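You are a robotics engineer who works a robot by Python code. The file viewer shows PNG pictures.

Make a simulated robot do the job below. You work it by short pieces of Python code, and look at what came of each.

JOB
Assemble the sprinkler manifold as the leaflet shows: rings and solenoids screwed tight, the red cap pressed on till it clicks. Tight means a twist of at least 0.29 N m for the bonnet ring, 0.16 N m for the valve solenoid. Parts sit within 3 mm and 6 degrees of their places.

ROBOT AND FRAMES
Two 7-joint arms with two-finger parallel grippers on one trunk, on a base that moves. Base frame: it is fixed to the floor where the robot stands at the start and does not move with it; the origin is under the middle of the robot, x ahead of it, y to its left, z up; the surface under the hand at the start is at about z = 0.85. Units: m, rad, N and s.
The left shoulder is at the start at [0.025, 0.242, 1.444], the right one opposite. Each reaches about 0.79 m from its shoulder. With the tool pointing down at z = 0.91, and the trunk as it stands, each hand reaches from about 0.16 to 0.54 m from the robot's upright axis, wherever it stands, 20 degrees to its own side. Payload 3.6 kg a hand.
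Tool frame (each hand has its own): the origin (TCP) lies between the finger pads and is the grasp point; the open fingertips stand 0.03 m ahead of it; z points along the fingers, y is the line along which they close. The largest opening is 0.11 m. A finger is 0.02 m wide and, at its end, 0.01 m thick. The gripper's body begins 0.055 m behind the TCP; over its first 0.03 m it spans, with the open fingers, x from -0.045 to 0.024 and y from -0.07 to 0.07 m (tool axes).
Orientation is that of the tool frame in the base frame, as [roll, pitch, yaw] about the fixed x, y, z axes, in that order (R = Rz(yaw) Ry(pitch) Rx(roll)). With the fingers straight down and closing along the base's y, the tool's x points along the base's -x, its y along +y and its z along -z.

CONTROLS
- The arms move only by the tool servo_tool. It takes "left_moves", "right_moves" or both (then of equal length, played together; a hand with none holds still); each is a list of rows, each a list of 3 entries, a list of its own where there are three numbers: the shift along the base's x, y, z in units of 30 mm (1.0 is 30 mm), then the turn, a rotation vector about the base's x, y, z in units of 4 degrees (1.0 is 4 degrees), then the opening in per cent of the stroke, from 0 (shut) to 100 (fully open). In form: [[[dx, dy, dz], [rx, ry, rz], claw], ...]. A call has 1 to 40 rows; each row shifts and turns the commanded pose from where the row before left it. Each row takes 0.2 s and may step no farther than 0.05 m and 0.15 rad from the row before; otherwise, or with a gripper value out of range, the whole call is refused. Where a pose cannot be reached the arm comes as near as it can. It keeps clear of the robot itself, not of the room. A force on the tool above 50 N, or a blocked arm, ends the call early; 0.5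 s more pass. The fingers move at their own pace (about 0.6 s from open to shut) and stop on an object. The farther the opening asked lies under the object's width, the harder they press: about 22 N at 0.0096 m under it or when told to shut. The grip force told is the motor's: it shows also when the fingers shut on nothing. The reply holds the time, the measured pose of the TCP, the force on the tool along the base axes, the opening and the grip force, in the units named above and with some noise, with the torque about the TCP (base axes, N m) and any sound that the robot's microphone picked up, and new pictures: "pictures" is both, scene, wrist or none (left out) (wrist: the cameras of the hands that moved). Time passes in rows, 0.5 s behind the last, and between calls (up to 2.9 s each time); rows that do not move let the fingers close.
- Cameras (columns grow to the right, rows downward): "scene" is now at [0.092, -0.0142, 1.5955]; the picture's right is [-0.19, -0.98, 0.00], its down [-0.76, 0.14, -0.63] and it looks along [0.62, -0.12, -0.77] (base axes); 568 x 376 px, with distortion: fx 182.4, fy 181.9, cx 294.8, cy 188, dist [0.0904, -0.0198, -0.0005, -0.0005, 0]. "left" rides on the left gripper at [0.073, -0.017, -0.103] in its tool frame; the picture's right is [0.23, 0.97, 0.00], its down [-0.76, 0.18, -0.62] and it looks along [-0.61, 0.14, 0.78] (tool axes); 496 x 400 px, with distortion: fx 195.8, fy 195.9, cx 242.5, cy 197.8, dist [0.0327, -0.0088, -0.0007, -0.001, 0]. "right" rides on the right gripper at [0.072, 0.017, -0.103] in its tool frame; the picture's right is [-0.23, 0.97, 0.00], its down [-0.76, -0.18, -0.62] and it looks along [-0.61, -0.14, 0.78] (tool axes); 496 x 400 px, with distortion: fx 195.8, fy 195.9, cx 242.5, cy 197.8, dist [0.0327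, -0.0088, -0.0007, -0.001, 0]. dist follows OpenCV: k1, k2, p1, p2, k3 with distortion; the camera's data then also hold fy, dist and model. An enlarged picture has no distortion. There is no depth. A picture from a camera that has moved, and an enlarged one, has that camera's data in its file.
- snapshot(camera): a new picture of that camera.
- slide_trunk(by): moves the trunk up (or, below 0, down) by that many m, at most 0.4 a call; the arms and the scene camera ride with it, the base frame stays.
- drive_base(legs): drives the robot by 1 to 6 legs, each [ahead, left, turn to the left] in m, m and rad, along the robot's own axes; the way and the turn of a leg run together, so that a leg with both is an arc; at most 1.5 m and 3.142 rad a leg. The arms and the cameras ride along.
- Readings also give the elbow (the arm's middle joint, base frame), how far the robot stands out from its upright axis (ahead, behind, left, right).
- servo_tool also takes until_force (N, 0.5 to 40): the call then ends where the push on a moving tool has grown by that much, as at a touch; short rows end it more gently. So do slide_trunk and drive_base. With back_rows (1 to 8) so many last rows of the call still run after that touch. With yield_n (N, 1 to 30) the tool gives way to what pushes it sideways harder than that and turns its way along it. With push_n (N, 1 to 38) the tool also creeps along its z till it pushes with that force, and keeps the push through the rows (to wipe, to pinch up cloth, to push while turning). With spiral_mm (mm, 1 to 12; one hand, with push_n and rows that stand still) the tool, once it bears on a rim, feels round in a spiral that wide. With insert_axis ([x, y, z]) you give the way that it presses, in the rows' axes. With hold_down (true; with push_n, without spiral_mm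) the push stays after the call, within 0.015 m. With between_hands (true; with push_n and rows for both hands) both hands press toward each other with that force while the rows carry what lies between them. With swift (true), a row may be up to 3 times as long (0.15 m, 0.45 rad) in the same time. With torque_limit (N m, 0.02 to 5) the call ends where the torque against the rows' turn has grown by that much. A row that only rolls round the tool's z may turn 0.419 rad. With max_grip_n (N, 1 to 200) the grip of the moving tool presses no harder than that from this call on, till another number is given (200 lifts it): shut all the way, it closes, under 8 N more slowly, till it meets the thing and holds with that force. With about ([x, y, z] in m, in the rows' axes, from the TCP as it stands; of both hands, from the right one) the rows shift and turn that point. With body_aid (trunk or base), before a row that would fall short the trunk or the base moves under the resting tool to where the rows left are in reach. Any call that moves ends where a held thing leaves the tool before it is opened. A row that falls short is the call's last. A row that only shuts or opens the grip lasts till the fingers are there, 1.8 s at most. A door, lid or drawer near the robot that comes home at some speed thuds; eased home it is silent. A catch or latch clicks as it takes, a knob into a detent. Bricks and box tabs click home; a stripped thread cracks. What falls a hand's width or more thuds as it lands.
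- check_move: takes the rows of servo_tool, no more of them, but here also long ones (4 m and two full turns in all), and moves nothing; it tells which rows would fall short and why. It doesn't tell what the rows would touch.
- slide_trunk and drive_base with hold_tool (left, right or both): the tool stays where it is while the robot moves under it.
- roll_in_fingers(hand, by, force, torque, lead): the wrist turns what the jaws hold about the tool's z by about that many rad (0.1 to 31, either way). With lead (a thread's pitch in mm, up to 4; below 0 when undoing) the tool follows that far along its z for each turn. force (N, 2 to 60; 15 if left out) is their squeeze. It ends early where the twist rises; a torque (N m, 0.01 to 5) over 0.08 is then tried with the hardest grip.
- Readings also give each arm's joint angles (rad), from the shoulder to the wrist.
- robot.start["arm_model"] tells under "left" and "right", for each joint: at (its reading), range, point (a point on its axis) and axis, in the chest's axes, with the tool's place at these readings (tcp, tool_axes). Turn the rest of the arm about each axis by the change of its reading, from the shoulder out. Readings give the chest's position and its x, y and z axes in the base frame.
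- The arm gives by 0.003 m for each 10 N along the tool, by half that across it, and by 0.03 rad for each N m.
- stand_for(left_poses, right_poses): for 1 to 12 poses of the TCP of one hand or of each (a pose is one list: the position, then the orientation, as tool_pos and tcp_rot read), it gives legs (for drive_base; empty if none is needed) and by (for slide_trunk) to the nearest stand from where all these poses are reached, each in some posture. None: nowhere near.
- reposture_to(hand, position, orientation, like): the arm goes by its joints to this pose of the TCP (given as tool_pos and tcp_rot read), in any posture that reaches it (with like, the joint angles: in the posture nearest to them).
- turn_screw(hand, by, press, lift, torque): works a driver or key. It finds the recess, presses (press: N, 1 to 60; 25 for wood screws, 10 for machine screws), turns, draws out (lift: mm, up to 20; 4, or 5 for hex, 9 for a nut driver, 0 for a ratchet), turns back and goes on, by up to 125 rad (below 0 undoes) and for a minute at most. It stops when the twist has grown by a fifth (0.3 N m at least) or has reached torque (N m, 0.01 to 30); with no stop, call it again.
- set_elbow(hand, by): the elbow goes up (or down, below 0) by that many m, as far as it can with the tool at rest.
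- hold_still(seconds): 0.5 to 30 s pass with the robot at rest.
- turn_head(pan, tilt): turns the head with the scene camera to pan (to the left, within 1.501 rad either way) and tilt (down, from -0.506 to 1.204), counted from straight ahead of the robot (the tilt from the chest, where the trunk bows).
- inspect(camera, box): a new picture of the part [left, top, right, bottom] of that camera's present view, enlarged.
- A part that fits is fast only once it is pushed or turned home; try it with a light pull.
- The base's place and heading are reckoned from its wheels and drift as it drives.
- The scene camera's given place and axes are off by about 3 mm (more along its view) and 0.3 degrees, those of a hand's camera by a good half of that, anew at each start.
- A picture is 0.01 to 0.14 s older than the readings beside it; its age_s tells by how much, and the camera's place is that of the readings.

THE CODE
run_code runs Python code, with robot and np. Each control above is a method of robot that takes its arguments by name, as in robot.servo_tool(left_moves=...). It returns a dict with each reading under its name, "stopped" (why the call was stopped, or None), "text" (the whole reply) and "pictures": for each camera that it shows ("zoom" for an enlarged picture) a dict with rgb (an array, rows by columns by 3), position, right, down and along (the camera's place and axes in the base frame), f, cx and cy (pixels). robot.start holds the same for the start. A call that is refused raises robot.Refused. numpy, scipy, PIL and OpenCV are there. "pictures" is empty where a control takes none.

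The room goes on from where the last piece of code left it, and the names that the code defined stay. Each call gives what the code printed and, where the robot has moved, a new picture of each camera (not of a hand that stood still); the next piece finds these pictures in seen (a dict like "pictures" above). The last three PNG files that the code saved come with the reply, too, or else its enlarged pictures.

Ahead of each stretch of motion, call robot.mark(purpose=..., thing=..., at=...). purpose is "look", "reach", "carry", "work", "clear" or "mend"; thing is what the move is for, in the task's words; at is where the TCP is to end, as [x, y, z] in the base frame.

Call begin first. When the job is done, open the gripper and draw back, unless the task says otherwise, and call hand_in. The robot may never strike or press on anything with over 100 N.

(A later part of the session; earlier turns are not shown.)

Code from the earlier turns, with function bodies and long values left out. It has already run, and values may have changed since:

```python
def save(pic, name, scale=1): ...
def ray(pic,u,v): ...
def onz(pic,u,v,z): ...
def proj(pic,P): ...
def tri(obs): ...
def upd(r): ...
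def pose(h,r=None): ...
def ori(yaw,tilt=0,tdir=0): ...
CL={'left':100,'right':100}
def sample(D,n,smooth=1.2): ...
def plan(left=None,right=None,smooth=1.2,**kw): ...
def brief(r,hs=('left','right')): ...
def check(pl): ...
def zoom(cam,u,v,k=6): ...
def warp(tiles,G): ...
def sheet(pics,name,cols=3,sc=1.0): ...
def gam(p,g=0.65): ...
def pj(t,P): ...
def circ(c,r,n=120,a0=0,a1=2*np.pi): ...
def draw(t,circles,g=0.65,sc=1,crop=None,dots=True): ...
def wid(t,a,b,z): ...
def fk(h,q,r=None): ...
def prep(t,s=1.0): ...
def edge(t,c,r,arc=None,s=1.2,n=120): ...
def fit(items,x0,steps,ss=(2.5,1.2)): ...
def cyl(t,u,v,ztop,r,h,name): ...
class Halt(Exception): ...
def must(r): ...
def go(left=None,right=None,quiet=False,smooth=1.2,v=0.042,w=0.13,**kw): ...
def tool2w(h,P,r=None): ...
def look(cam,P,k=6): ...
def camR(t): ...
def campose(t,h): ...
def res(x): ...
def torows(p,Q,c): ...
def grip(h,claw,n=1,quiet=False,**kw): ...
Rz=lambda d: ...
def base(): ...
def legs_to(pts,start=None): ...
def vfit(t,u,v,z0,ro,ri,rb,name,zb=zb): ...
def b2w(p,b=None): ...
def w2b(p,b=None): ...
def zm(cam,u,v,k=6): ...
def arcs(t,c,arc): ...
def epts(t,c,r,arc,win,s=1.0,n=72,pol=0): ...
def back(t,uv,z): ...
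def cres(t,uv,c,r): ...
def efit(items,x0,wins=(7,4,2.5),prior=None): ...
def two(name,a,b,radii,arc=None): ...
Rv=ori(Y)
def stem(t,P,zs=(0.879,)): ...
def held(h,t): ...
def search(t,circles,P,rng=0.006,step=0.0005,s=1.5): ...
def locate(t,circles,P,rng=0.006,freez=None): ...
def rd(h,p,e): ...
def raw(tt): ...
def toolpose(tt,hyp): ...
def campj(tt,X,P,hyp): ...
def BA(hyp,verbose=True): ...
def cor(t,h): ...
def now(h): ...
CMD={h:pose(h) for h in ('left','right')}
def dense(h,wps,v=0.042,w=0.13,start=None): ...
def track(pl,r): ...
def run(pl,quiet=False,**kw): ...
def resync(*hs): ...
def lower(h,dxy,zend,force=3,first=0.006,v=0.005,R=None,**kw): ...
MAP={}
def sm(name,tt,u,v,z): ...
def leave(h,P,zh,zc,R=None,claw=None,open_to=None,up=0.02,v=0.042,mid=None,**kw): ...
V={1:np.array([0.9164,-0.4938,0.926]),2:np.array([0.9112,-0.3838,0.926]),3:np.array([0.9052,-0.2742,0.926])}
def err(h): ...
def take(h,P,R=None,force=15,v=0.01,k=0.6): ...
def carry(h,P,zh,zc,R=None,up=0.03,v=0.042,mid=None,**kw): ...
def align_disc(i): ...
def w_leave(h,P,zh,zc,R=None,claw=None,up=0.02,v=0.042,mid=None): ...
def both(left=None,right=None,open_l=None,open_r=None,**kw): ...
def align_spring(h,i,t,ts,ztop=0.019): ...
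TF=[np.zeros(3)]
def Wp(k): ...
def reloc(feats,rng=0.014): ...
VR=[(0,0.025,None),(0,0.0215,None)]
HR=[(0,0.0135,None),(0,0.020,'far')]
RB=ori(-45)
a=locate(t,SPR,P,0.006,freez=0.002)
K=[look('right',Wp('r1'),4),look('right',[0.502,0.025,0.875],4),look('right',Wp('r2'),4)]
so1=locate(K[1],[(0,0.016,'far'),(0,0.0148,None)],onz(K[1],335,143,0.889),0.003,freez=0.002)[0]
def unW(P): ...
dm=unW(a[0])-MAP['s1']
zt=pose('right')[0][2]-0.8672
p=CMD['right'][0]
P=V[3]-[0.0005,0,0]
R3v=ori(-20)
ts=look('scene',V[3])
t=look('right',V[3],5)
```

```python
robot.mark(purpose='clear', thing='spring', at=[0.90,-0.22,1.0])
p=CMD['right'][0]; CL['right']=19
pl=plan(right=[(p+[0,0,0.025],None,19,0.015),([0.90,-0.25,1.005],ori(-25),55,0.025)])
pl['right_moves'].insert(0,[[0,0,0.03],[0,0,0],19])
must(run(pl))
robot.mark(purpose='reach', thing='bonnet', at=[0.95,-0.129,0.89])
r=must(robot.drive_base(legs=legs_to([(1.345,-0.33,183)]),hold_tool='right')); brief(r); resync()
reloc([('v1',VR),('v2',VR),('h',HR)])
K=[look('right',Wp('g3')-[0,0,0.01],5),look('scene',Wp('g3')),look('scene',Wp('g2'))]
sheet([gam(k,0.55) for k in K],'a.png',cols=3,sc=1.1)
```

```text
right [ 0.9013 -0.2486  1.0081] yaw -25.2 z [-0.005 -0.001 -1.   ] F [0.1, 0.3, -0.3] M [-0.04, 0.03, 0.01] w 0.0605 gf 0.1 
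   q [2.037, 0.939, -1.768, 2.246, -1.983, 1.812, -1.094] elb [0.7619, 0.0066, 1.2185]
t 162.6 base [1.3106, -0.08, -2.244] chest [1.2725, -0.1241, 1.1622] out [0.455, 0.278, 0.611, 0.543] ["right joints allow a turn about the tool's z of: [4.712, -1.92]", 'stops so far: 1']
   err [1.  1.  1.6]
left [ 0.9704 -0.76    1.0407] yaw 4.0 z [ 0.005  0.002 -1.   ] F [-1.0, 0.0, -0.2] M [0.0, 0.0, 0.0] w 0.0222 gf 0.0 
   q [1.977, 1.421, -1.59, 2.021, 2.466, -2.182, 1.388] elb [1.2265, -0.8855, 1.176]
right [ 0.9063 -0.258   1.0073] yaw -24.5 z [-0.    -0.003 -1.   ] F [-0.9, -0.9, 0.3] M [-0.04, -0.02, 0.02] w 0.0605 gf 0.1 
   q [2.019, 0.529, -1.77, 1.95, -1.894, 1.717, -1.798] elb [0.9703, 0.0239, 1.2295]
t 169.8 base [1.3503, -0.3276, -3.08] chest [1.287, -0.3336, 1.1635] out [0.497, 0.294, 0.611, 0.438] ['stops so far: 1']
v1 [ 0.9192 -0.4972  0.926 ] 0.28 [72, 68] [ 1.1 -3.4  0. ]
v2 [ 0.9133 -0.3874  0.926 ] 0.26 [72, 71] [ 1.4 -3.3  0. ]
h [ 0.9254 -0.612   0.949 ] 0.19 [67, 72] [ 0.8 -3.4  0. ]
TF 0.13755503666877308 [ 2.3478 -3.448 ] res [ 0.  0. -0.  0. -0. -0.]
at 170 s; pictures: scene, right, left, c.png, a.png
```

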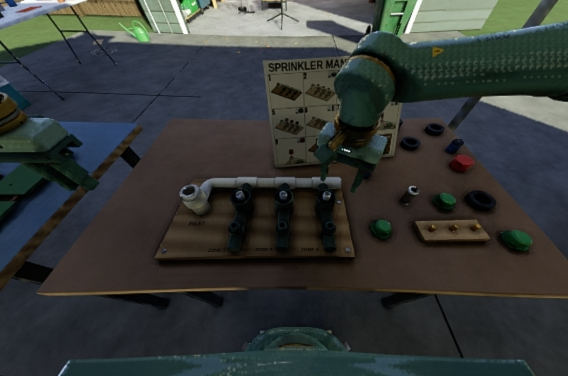

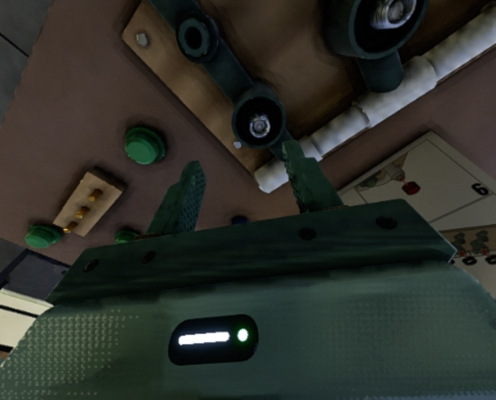

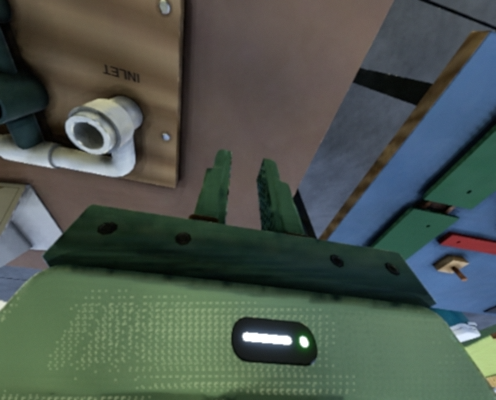

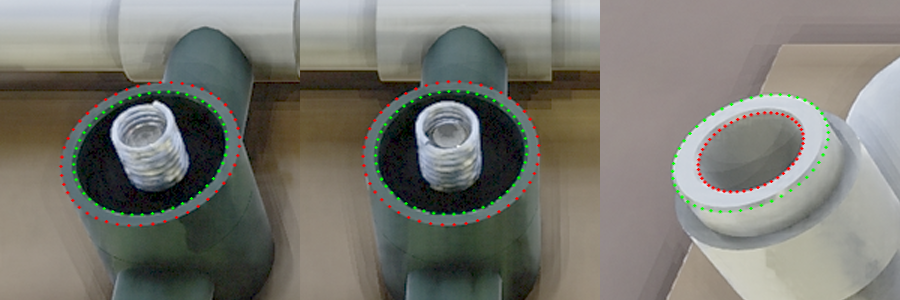

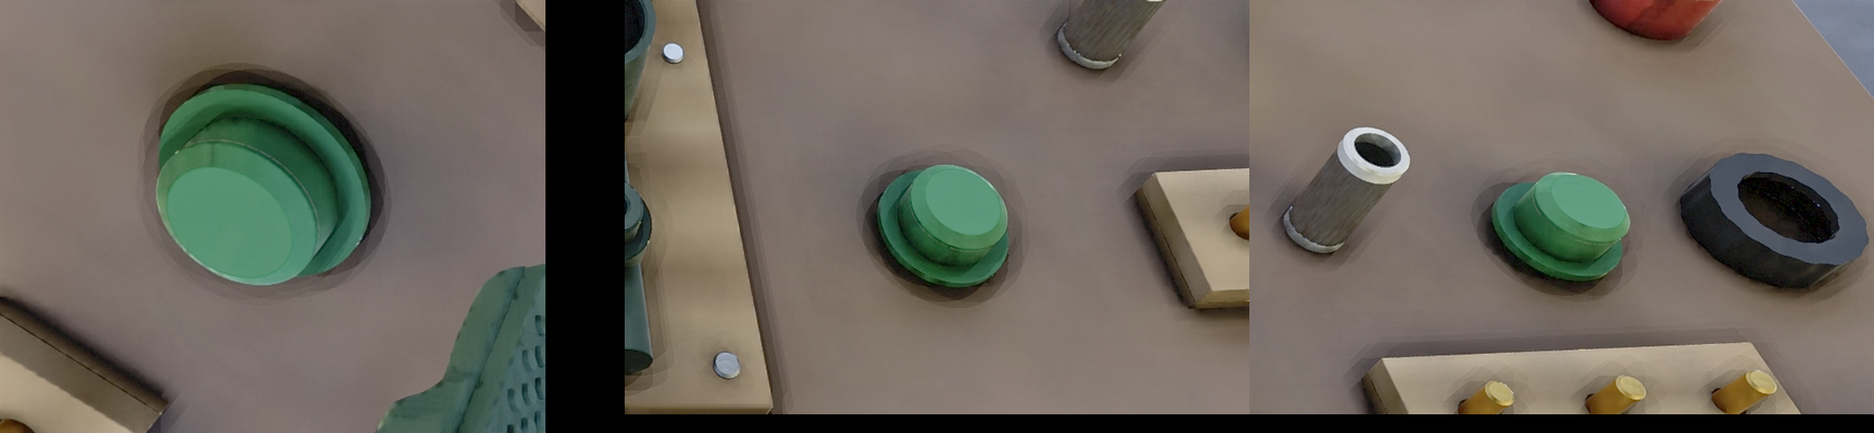

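```python
top,e=tri([(K[0],229/1.1,222/1.1),(K[1],961/1.1-568,200/1.1)]); print(top,e)
def bits(x):
    o=[]
    for tt in K[:2]:
        o+=[(tt,[x[0],x[1],x[2]],x[3],None),(tt,[x[0],x[1],x[4]],x[5],(-100,100)),(tt,[x[0],x[1],x[6]],x[7],(-95,95))]
    return o
x,m,n=efit(bits,[top[0],top[1],top[2],0.0135,top[2]-0.004,0.017,top[2]-0.020,0.0235],wins=(6,4,2.5,2)); print(x,m,n)
sheet([draw(tt,[(x[:3],x[3]),([x[0],x[1],x[4]],x[5]),([x[0],x[1],x[6]],x[7])],0.55,sc=2.5 if tt is K[0] else 4,crop=([x[0],x[1],x[4]],350)) for tt in K[:2]],'a.png',cols=2)
```

```text
[ 0.9547 -0.1318  0.8802] [2.0696607319559646e-05, 2.0696607319586077e-05]
[ 0.9542 -0.1305  0.8795  0.0141  0.8749  0.0181  0.8587  0.0246] 0.4372143848524895 [68, 70, 65, 67, 72, 71]
at 170 s; pictures: a.png
```

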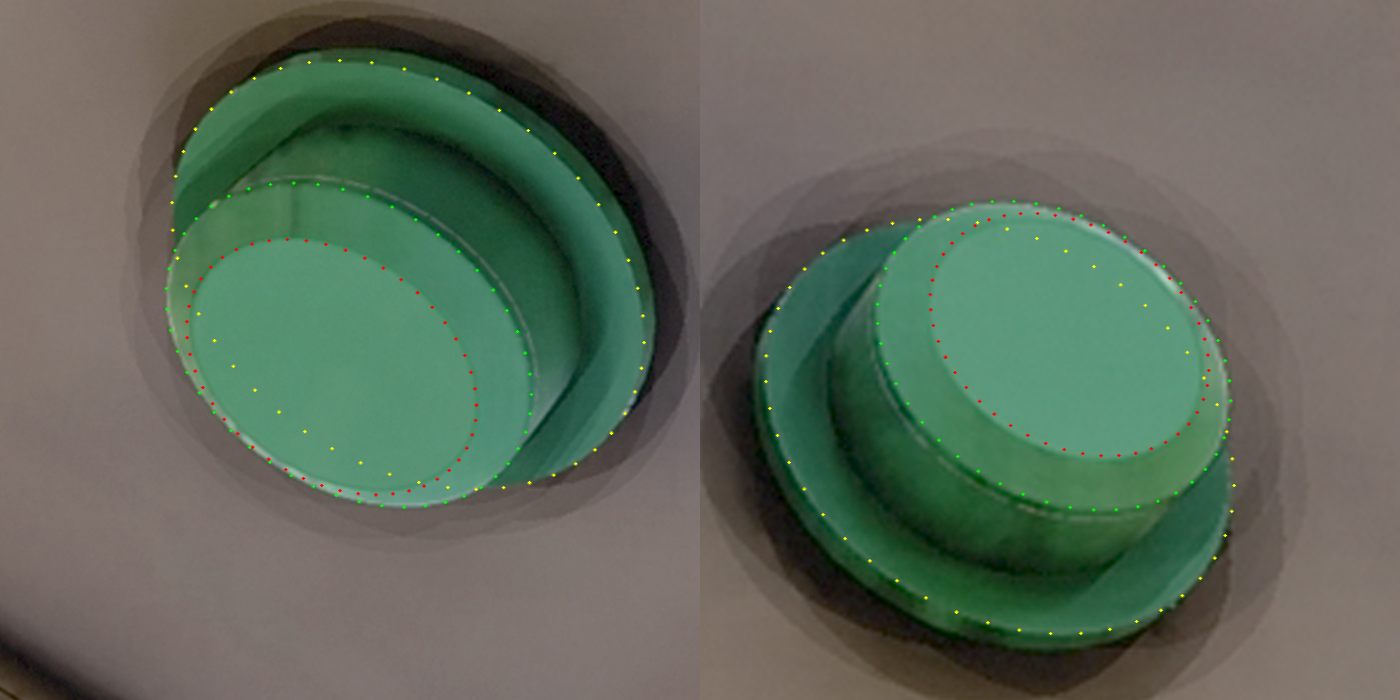

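```python
BON=[(0,0.014,None),(-0.0046,0.018,(-100,100)),(-0.0208,0.0246,(-80,80))]
MAP['g3']=unW(x[:3])
def hover_to(h,P,zh,R,claw,zc=None):
    p=CMD[h][0]; zc=zc or p[2]; d=np.array(P[:2])-p[:2]; e=d/np.linalg.norm(d)
    return go(**{h:[([*(P[:2]-0.025*e),zc-0.01],R,claw),([P[0],P[1],max(zh+0.014,zc-0.04)],R,claw,0.03),([P[0],P[1],zh+0.012],R,claw,0.025),([P[0],P[1],zh],R,claw,0.01)]})
def see_bonnet(P):
    t=look('right',P-[0,0,0.012],3.5); a=locate(t,BON,P,0.006,freez=0.002); print(a,'err',err('right')*1000)
    sheet([draw(t,[(a[0]+[0,0,q[0]],q[1]) for q in BON],0.55)],'b.png',cols=1,sc=1.3); return a[0]
P=Wp('g3'); r=hover_to('right',P,0.922,Rv,55)
a=see_bonnet(P)
```

```text
right [ 0.9561 -0.1311  0.9224] yaw -29.9 z [ 0.004  0.002 -1.   ] F [-0.9, 0.2, 0.2] M [-0.01, 0.04, 0.03] w 0.0605 gf 0.0 
   q [1.908, 0.969, -1.943, 2.283, -2.126, 1.595, -1.728] elb [1.0427, 0.1382, 1.181]
t 171.9 base [1.3503, -0.3276, -3.08] chest [1.2864, -0.3336, 1.1632] out [0.454, 0.294, 0.611, 0.553] ["right joints allow a turn about the tool's z of: [5.236, -1.396]", 'stops so far: 1']
   err [ 1.5 -0.4  0.3]
(array([ 0.9544, -0.1314,  0.8803]), 0.5, [72, 69, 71]) err [ 1.4577 -0.4273  0.3   ]
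at 172 s; pictures: scene, right, b.png
```

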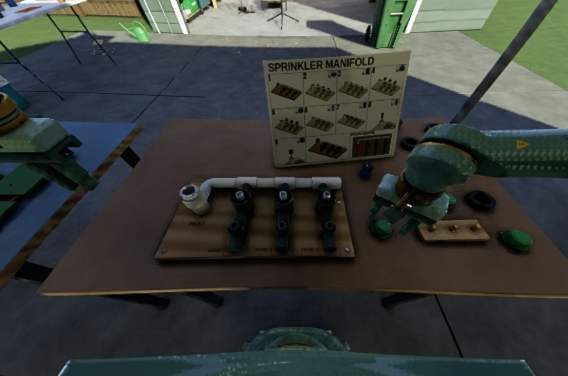

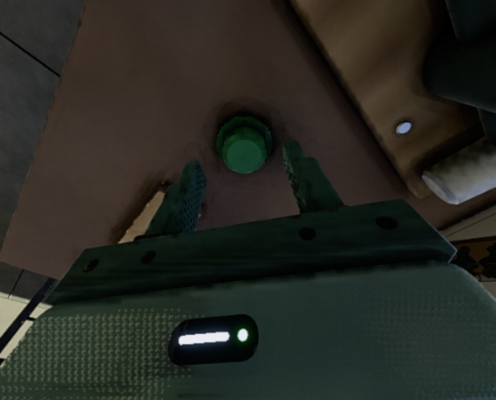

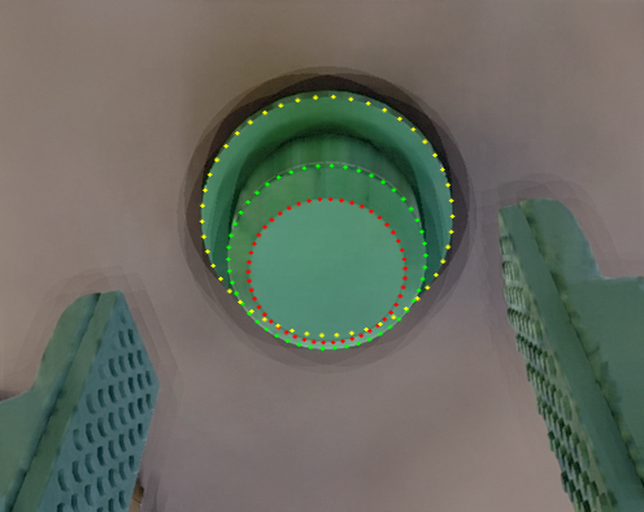

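```python
take('right',[a[0],a[1],0.8935],Rv,force=20)
zt=pose('right')[0][2]-0.880
robot.mark(purpose='carry', thing='bonnet', at=[V[1][0],V[1][1],0.964])
r=carry('right',V[1]-[0.001,0,0],0.990,1.012,Rv)
def align_bonnet(i,zt):
    t=look('right',V[i]+[0,0,0.02],3.5); ts=look('scene',V[i]+[0,0,0.015])
    p,R=pose('right'); c=p+R.apply([0,0,zt])
    b=locate(t,[(0,0.014,(-50,50)),(0,0.014,(130,230)),(-0.0046,0.018,(-50,50)),(-0.0208,0.0246,(-50,50))],c,0.003)
    a=locate(t,[(0,0.025,(-55,55)),(0,0.0215,(-40,40))],V[i],0.004)
    sa=locate(ts,[(0,0.025,(-80,80))],V[i],0.002); sb=locate(ts,[(-0.0208,0.0246,(-90,90)),(-0.0243,0.0246,(-70,70))],b[0],0.004)
    d=(a[0]-b[0])[:2]; print('rim',a,'bonnet',b,'tool',R.inv().apply(b[0]-p),'\n offset',d*1000,'scene',(sa[0]-sb[0])[:2]*1000,'err',err('right')*1000)
    sheet([draw(t,[(a[0],0.025)]+[(b[0]+[0,0,q[0]],q[1]) for q in BON],0.45,sc=1.7),draw(ts,[(sa[0],0.025),(sb[0]-[0,0,0.0208],0.0246)],0.45,sc=3,crop=(V[i]+[0,0,0.015],335))],'a.png',cols=2)
    return d
d=align_bonnet(1,zt)
```

```text
right [ 0.9525 -0.1306  0.8914] yaw -29.7 z [ 0.006  0.003 -1.   ] F [0.6, 0.8, -0.1] M [0.01, 0.0, 0.0] w 0.0352 gf 22.3 
   q [1.836, 0.951, -1.967, 2.246, -2.18, 1.538, -1.705] elb [1.0373, 0.1318, 1.1664]
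t 174.1 base [1.3503, -0.3276, -3.08] chest [1.2864, -0.3337, 1.1632] out [0.454, 0.294, 0.611, 0.55] ["right joints allow a turn about the tool's z of: [5.236, -1.396]", 'stops so far: 1']
   err [-0.8  0.4 -1.4]
right [ 0.9187 -0.4975  0.9913] yaw -29.9 z [ 0.001  0.001 -1.   ] F [0.5, -0.2, 0.1] M [-0.01, -0.04, 0.02] w 0.0352 gf 21.9 
   q [1.929, -0.241, -1.728, 1.229, -1.866, 1.74, -1.655] elb [0.9687, -0.212, 1.2122]
t 178.0 base [1.3503, -0.3276, -3.08] chest [1.2864, -0.334, 1.1632] out [0.498, 0.294, 0.611, 0.306] ["right joints allow a turn about the tool's z of: [5.061, -1.222]", 'stops so far: 1']
   err [ 0.4 -0.2  1. ]
rim (array([ 0.9189, -0.4975,  0.926 ]), 0.45, [72, 70]) bonnet (array([ 0.9198, -0.4978,  0.9799]), 0.54, [72, 50, 72, 69]) tool [ 0.0011 -0.0003  0.0114] 
 offset [-0.8517  0.2761] scene [-1.1655 -0.3974] err [ 0.3616 -0.2411  0.975 ]
at 178 s; pictures: scene, right, a.png
```

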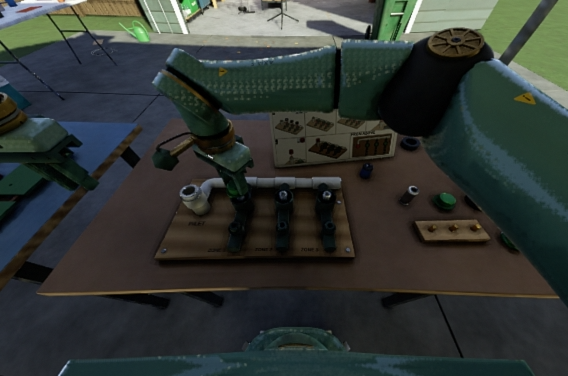

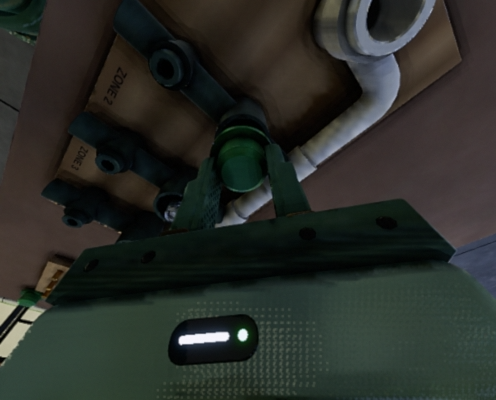

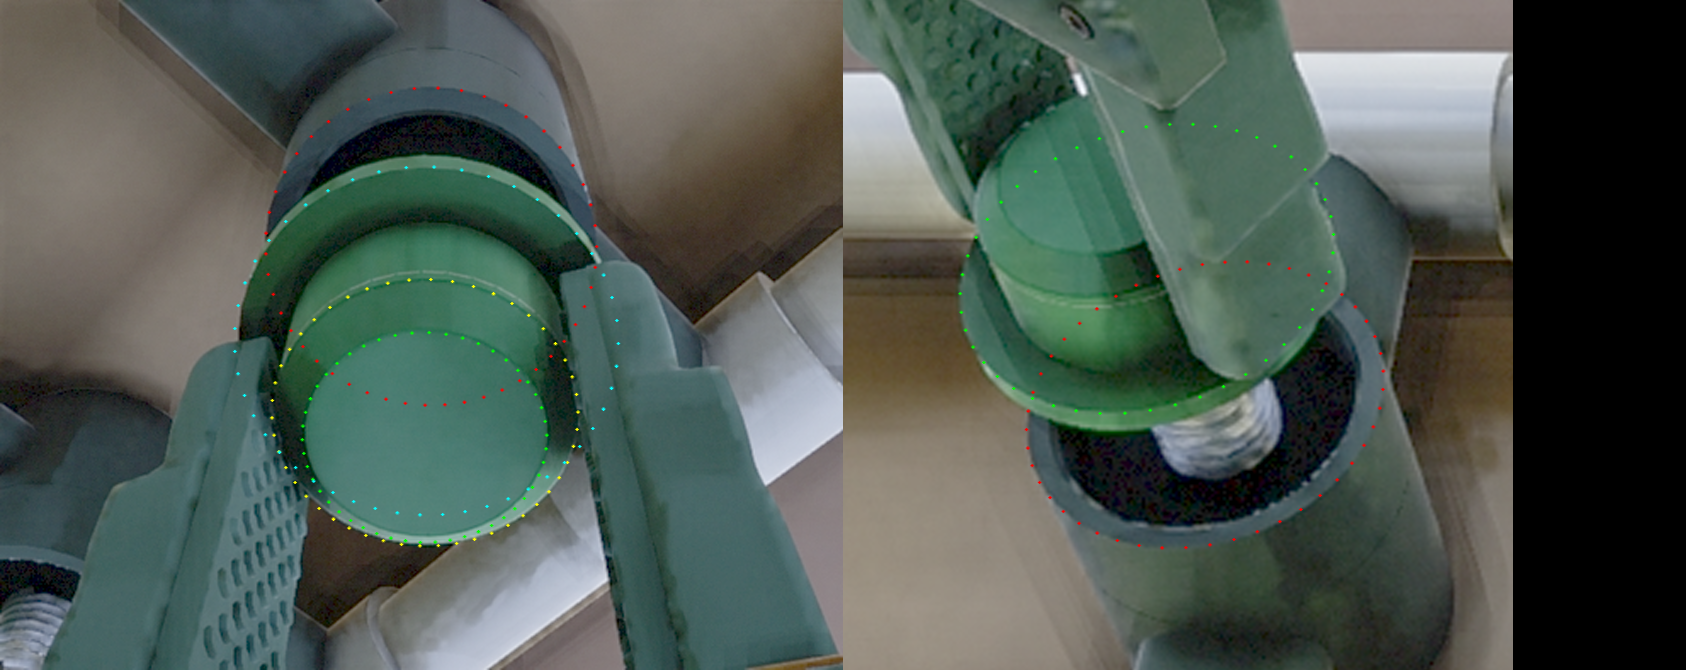

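```python
r=lower('right',[-0.0016,-0.0002],0.957,force=5,v=0.004)
ts=look('scene',V[1]); t=look('right',V[1]+[0,0,0.01],3.5)
sheet([gam(x,0.45) for x in (t,ts)],'a.png',cols=2,sc=1.5)
```

```text
touch [ 0.9167 -0.4964  0.967 ] moved [ -2.    1.1 -24.3] err [-0.   1.1 -0. ] F [1.0, 0.6, 1.1] M [0.01, -0.02, -0.01] w 0.0352
at 180 s; pictures: scene, right, a.png
```

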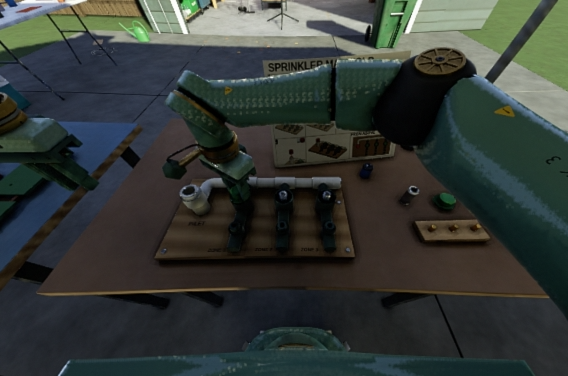

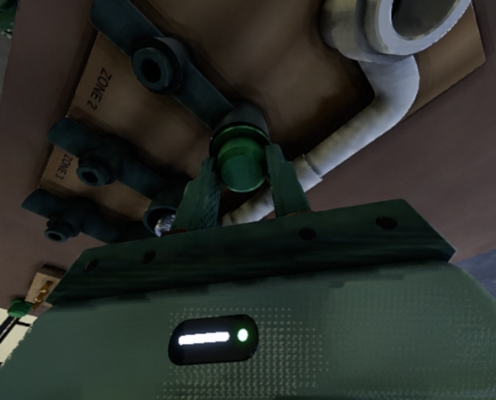

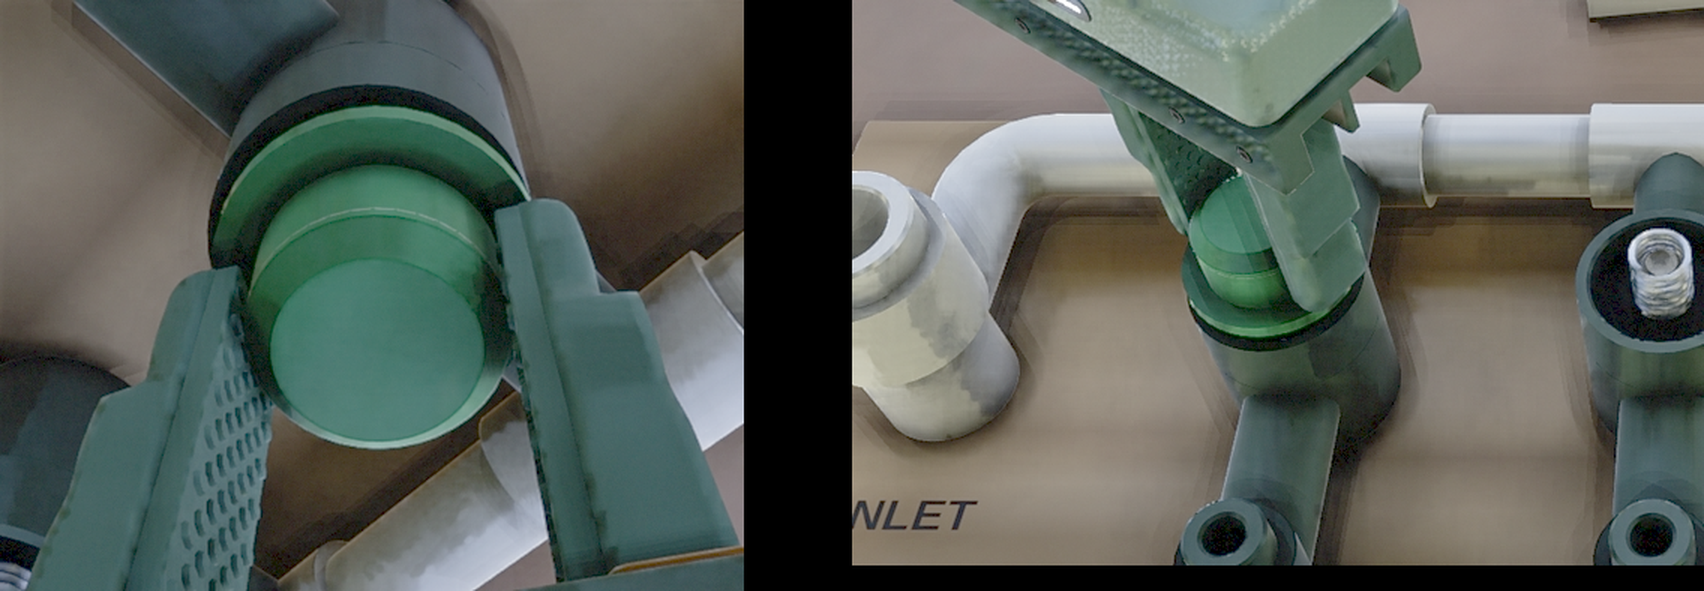

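```python
d=align_bonnet(1,zt)
```

```text
rim (array([ 0.9192, -0.4965,  0.926 ]), 0.49, [72, 50]) bonnet (array([ 0.9178, -0.4966,  0.9556]), 0.74, [63, 49, 72, 66]) tool [ 0.0011 -0.0003  0.0114] 
 offset [1.3608 0.1115] scene [ 1.089 -0.242] err [-0.0384  1.0589 -0.    ]
at 180 s; pictures: a.png
```

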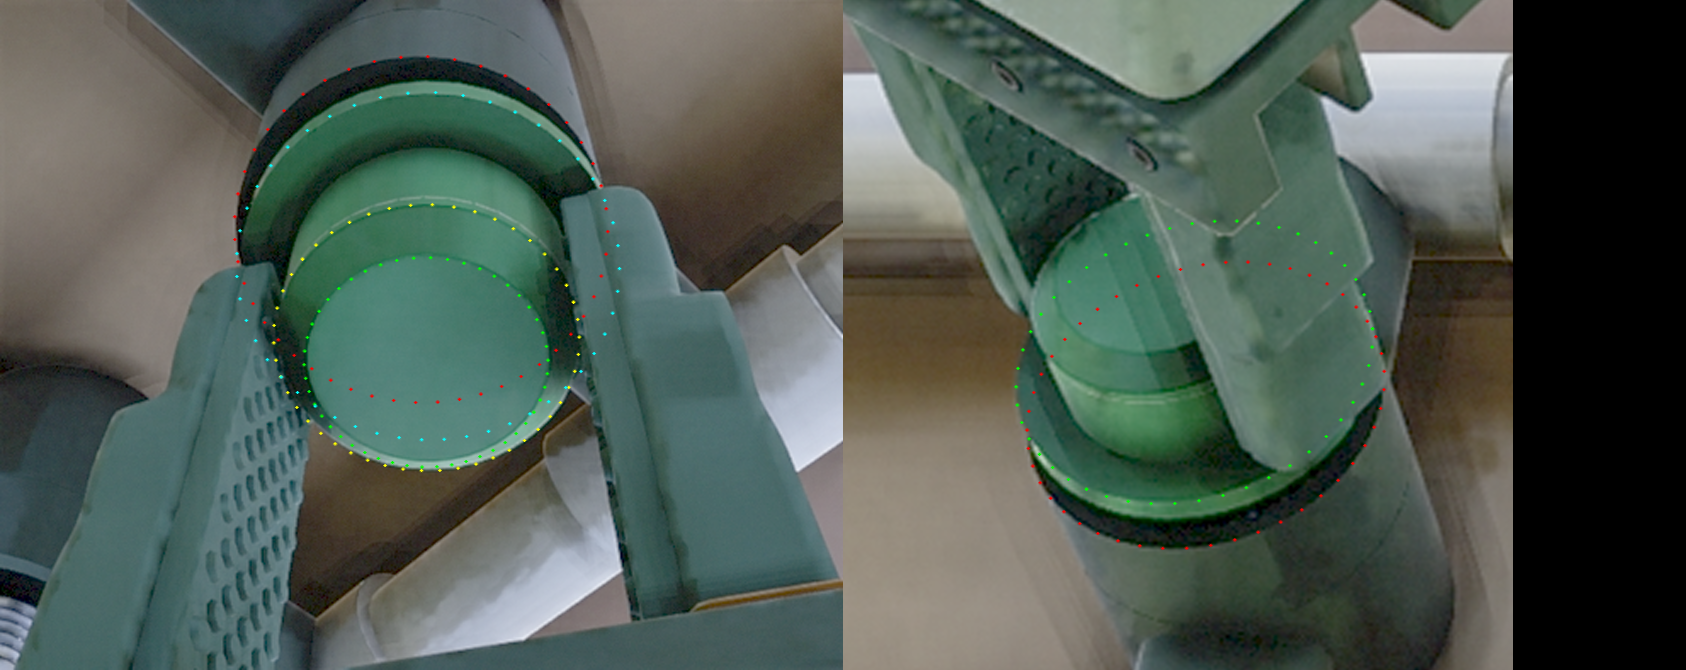

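```python
def press(h,dxy=(0,0),n=6,rows=4,**kw):
    m0=pose(h)[0]
    R_=[[[dxy[0]/0.06,dxy[1]/0.06,0],[0,0,0],CL[h]]]*2+[[[0,0,0],[0,0,0],CL[h]]]*(rows-2)
    r=upd(robot.servo_tool(**{h+'_moves':R_},push_n=n,**kw))
    p2=pose(h)[0]; p,R=CMD[h]
    CMD[h]=(np.array([p2[0],p2[1],p2[2]]) if ('spiral_mm' in kw or r['stopped']) else np.array([p[0]+dxy[0],p[1]+dxy[1],p2[2]]),R)
    print(r['stopped'],p2,'moved',np.round((p2-m0)*1000,1),'F',r[h+'_force'],'M',r[h+'_moment'],'w',r[h+'_grip_width'],'t',r['clock'])
    ex=[l for l in r['text'].split('\n') if not l.startswith(('clock','left_','right_','left joints','right joints','trunk','robot x','stands','chest','head pan','stops so'))]
    if ex: print(ex)
    return r
r=press('right',[0.0012,0],6,5)
ts=look('scene',V[1]); t=look('right',V[1]+[0,0,0.01],3.5)
sheet([gam(x,0.45) for x in (t,ts)],'a.png',cols=2,sc=1.5)
```

```text
None [ 0.9182 -0.4958  0.9626] moved [ 1.5  0.6 -4.4] F [0.9, 0.4, 6.6] M [0.03, -0.03, -0.02] w 0.0352 t 181.5
at 182 s; pictures: scene, right, a.png
```

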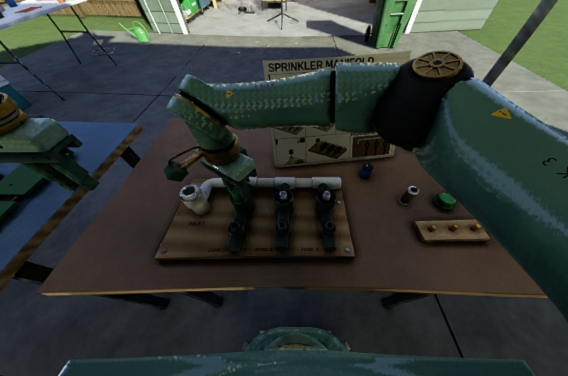

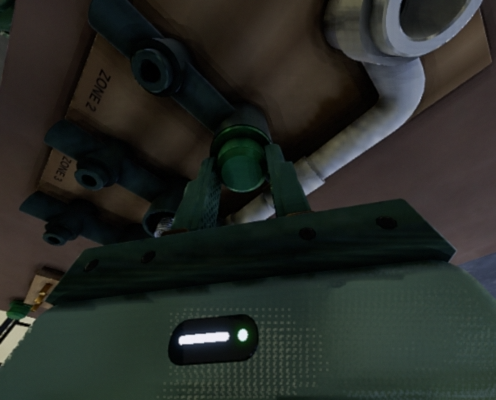

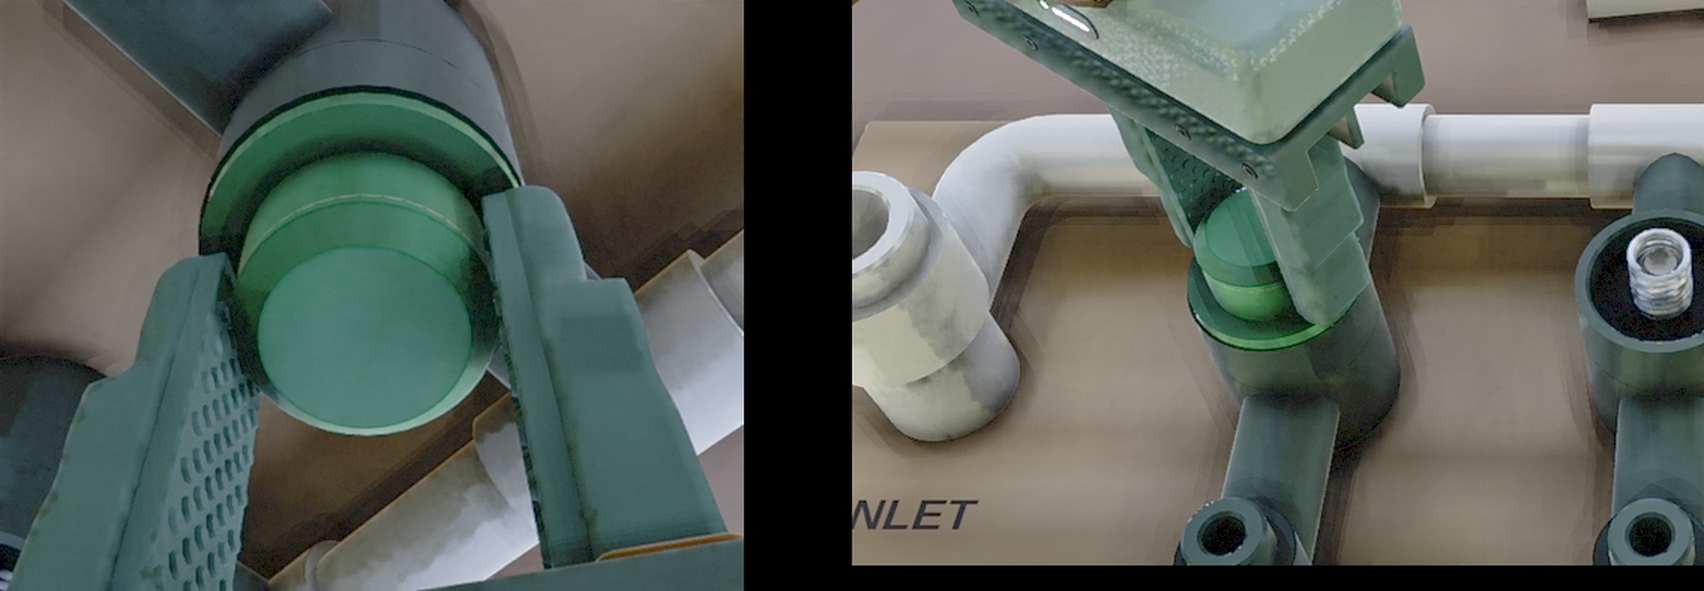

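```python
MAP['g1'][2]=0.880; MAP['g2'][2]=0.880
tq=look('scene',Wp('g1')); P=locate(tq,BON,Wp('g1'),0.008)[0]; print(P)
robot.mark(purpose='reach', thing='bonnet', at=[P[0],P[1],0.893])
r=leave('right',P,0.922,1.0,ori(-45),claw=55,open_to=46,up=0.028,mid=[([0.90,-0.1,1.0],ori(-35),55)])
a=see_bonnet(P)
```

```text
[0.9624 0.161  0.88  ]
right [0.9633 0.1629 0.9189] yaw -45.1 z [-0.005  0.    -1.   ] F [-0.3, 0.1, -0.4] M [-0.03, 0.0, -0.03] w 0.0611 gf 0.1 
   q [2.147, 1.717, -2.08, 1.937, -2.224, 1.789, -2.615] elb [1.2465, 0.2211, 1.1392]
t 187.0 base [1.3503, -0.3276, -3.08] chest [1.2865, -0.3334, 1.1608] out [0.454, 0.294, 0.611, 0.616] ["right joints allow a turn about the tool's z of: [5.76, -0.349]", 'stops so far: 1']
   err [ 0.7  1.4 -2.3]
(array([0.9601, 0.1676, 0.8804]), 0.6, [55, 67, 71]) err [ 0.666   1.4369 -2.325 ]
at 187 s; pictures: scene, right, b.png
```

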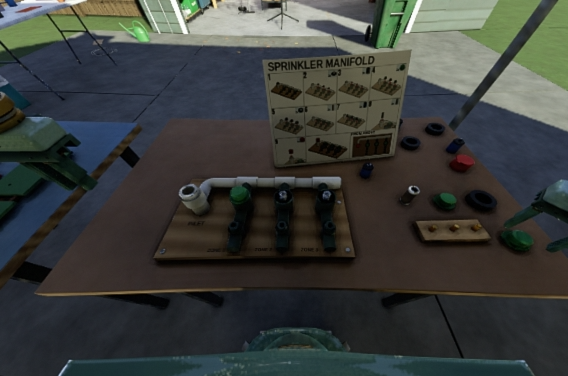

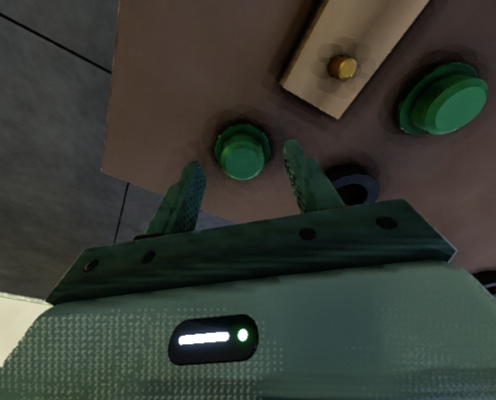

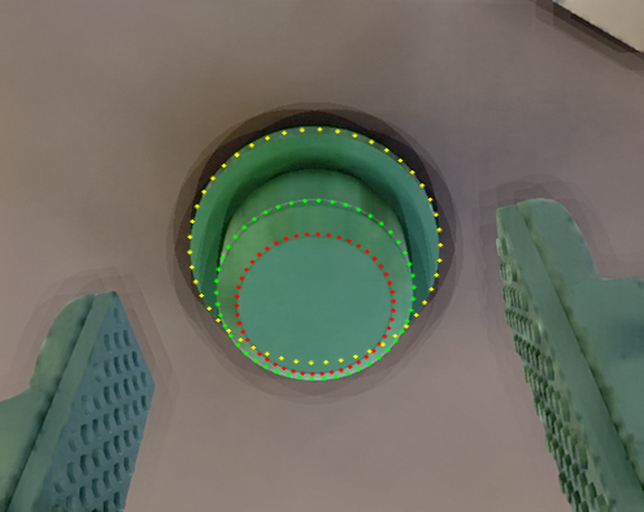

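```python
K=[look('right',Wp('g2')-[0,0,0.01],3.5),look('right',Wp('p3'),6)]
take('right',[a[0],a[1],0.8935],ori(-45),force=20)
zt=pose('right')[0][2]-0.880
robot.mark(purpose='carry', thing='bonnet', at=[V[2][0],V[2][1],0.964])
r=carry('right',V[2]-[0.001,0,0],0.990,1.012,Rv,mid=[([0.915,-0.08,1.012],ori(-38))])
d=align_bonnet(2,zt)
```

```text
right [0.9604 0.1666 0.8937] yaw -45.3 z [-0.005 -0.    -1.   ] F [-1.4, -0.2, 1.0] M [0.02, 0.0, 0.0] w 0.0348 gf 21.7 
   q [2.107, 1.695, -2.133, 1.899, -2.182, 1.665, -2.571] elb [1.2382, 0.2183, 1.1399]
t 189.4 base [1.3503, -0.3276, -3.08] chest [1.2865, -0.3336, 1.1608] out [0.454, 0.294, 0.611, 0.617] ["right joints allow a turn about the tool's z of: [5.585, -0.349]", 'stops so far: 1']
   err [ 0.5 -0.1 -0.9]
right [ 0.914  -0.3863  0.9885] yaw -30.0 z [-0.001  0.002 -1.   ] F [0.4, 0.0, -0.4] M [-0.01, -0.02, -0.01] w 0.0348 gf 21.7 
   q [1.904, 0.133, -1.693, 1.662, -1.962, 1.756, -1.59] elb [0.9435, -0.0998, 1.2082]
t 194.1 base [1.3503, -0.3276, -3.08] chest [1.2859, -0.3338, 1.1633] out [0.496, 0.294, 0.611, 0.311] ["right joints allow a turn about the tool's z of: [5.061, -1.396]", 'stops so far: 1']
   err [ 1.3  0.8 -1.1]
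rim (array([ 0.9135, -0.3875,  0.926 ]), 0.38, [72, 69]) bonnet (array([ 0.9125, -0.3852,  0.9748]), 0.54, [72, 50, 72, 72]) tool [-0.0019 -0.0002  0.0137] 
 offset [ 0.9999 -2.3463] scene [-1.9641 -4.2241] err [ 1.2558  0.803  -1.125 ]
at 194 s; pictures: scene, right, a.png
```

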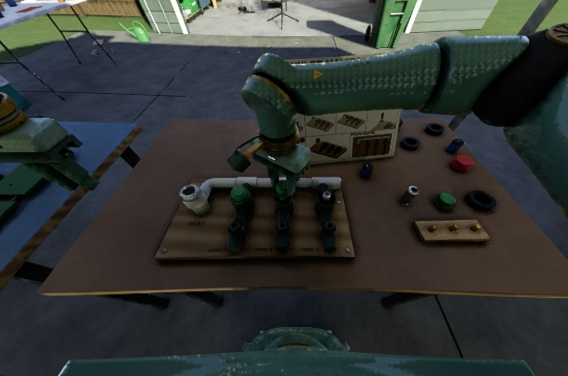

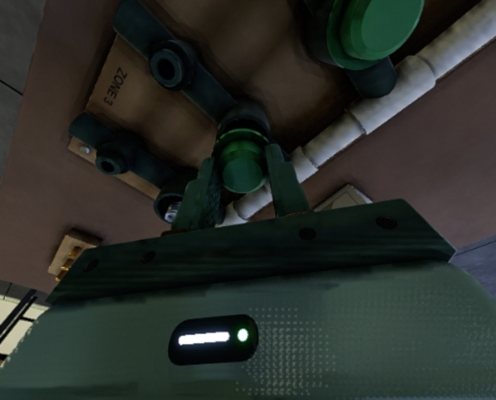

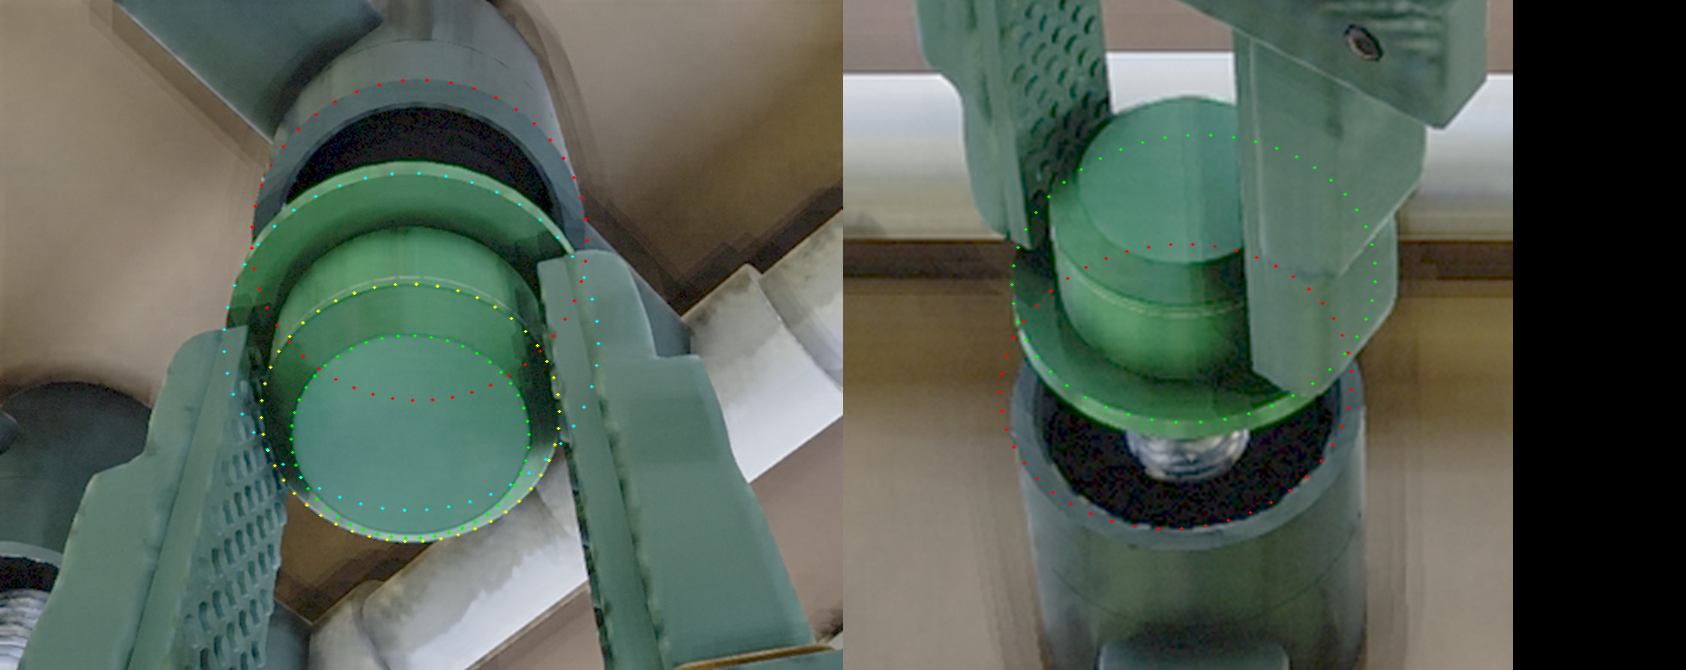

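```python
def seat(h,d,zseat,force=5,typ=(0.0007,0.0003),tol=0.0025,push=6,**kw):
    m0=pose(h)[0]; goal=m0[:2]+np.array(d)
    r=lower(h,np.array(d)+err(h)[:2]-np.array(typ),zseat-0.005,force=force,v=0.004,**kw)
    p=pose(h)[0]; print('left over',np.round((goal-p[:2])*1000,1),'high by',round((p[2]-zseat)*1000,1))
    if p[2]>zseat+tol:
        r=press(h,goal-p[:2],push,5); print('high by',round((pose(h)[0][2]-zseat)*1000,1))
    return r
r=seat('right',[0.0011,-0.0023],0.9512+zt)
ts=look('scene',V[2]); t=look('right',V[2]+[0,0,0.01],3.5)
sheet([gam(x,0.45) for x in (t,ts)],'a.png',cols=2,sc=1.5)
```

```text
touch [ 0.9135 -0.3881  0.9639] moved [ -0.5  -1.8 -24.6] err [-0.9  0.8 -0. ] F [1.2, 0.7, 2.2] M [0.04, 0.0, 0.0] w 0.0348
left over [ 1.6 -0.5] high by -1.0
at 196 s; pictures: scene, right, a.png
```

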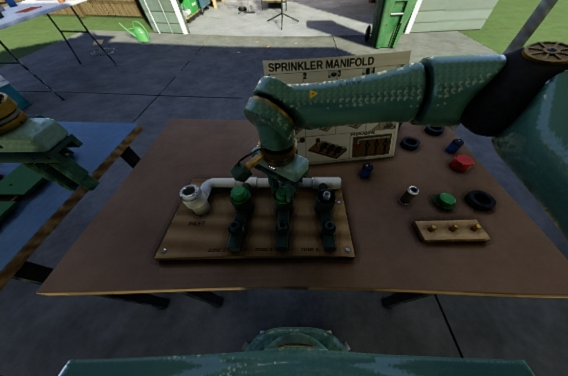

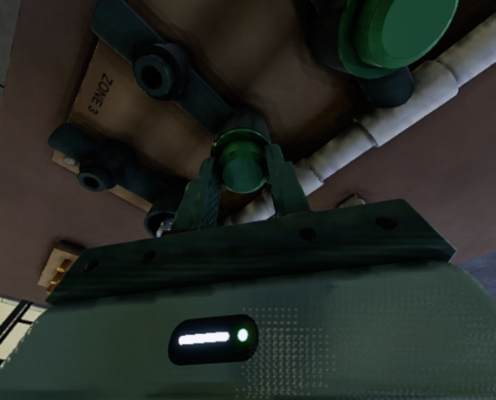

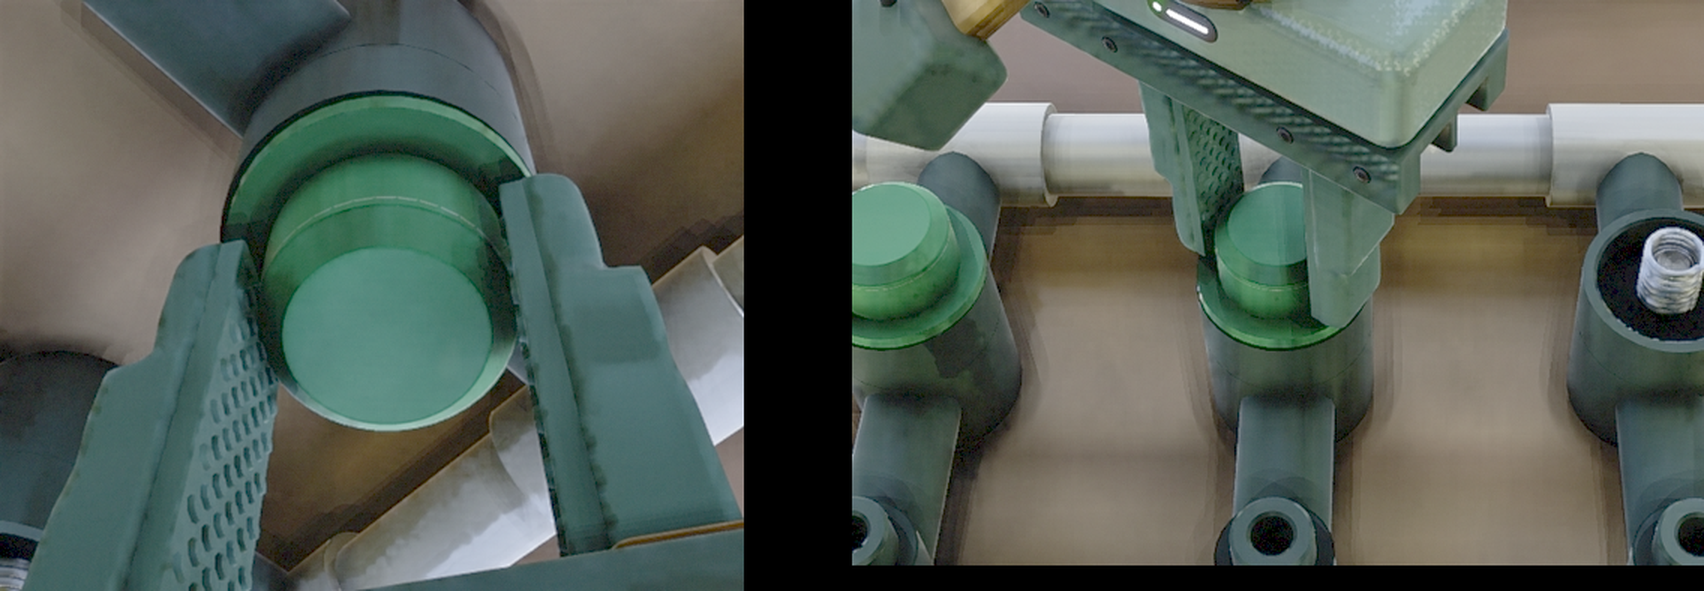

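```python
P=locate(K[0],BON,Wp('g2'),0.008)[0]; print(P,Wp('g2'))
robot.mark(purpose='reach', thing='bonnet', at=[P[0],P[1],0.893])
r=leave('right',P,0.922,1.0,ori(-40),claw=55,open_to=46,up=0.028)
a=see_bonnet(P)
```

```text
[0.8571 0.0571 0.88  ] [0.853  0.0603 0.88  ]
right [0.8556 0.0576 0.9222] yaw -40.1 z [ 0.004 -0.006 -1.   ] F [-0.3, -0.7, -0.2] M [-0.04, -0.02, 0.0] w 0.0603 gf 0.0 
   q [1.941, 1.237, -1.97, 1.761, -2.023, 1.614, -2.358] elb [1.1092, 0.1865, 1.1775]
t 200.8 base [1.3503, -0.3276, -3.08] chest [1.286, -0.3335, 1.1633] out [0.524, 0.294, 0.611, 0.596] ["right joints allow a turn about the tool's z of: [5.411, -0.698]", 'stops so far: 1']
   err [-1.1  0.4  0.2]
(array([0.8557, 0.0578, 0.8802]), 0.45, [72, 69, 57]) err [-1.134   0.3541  0.15  ]
at 201 s; pictures: scene, right, b.png
```

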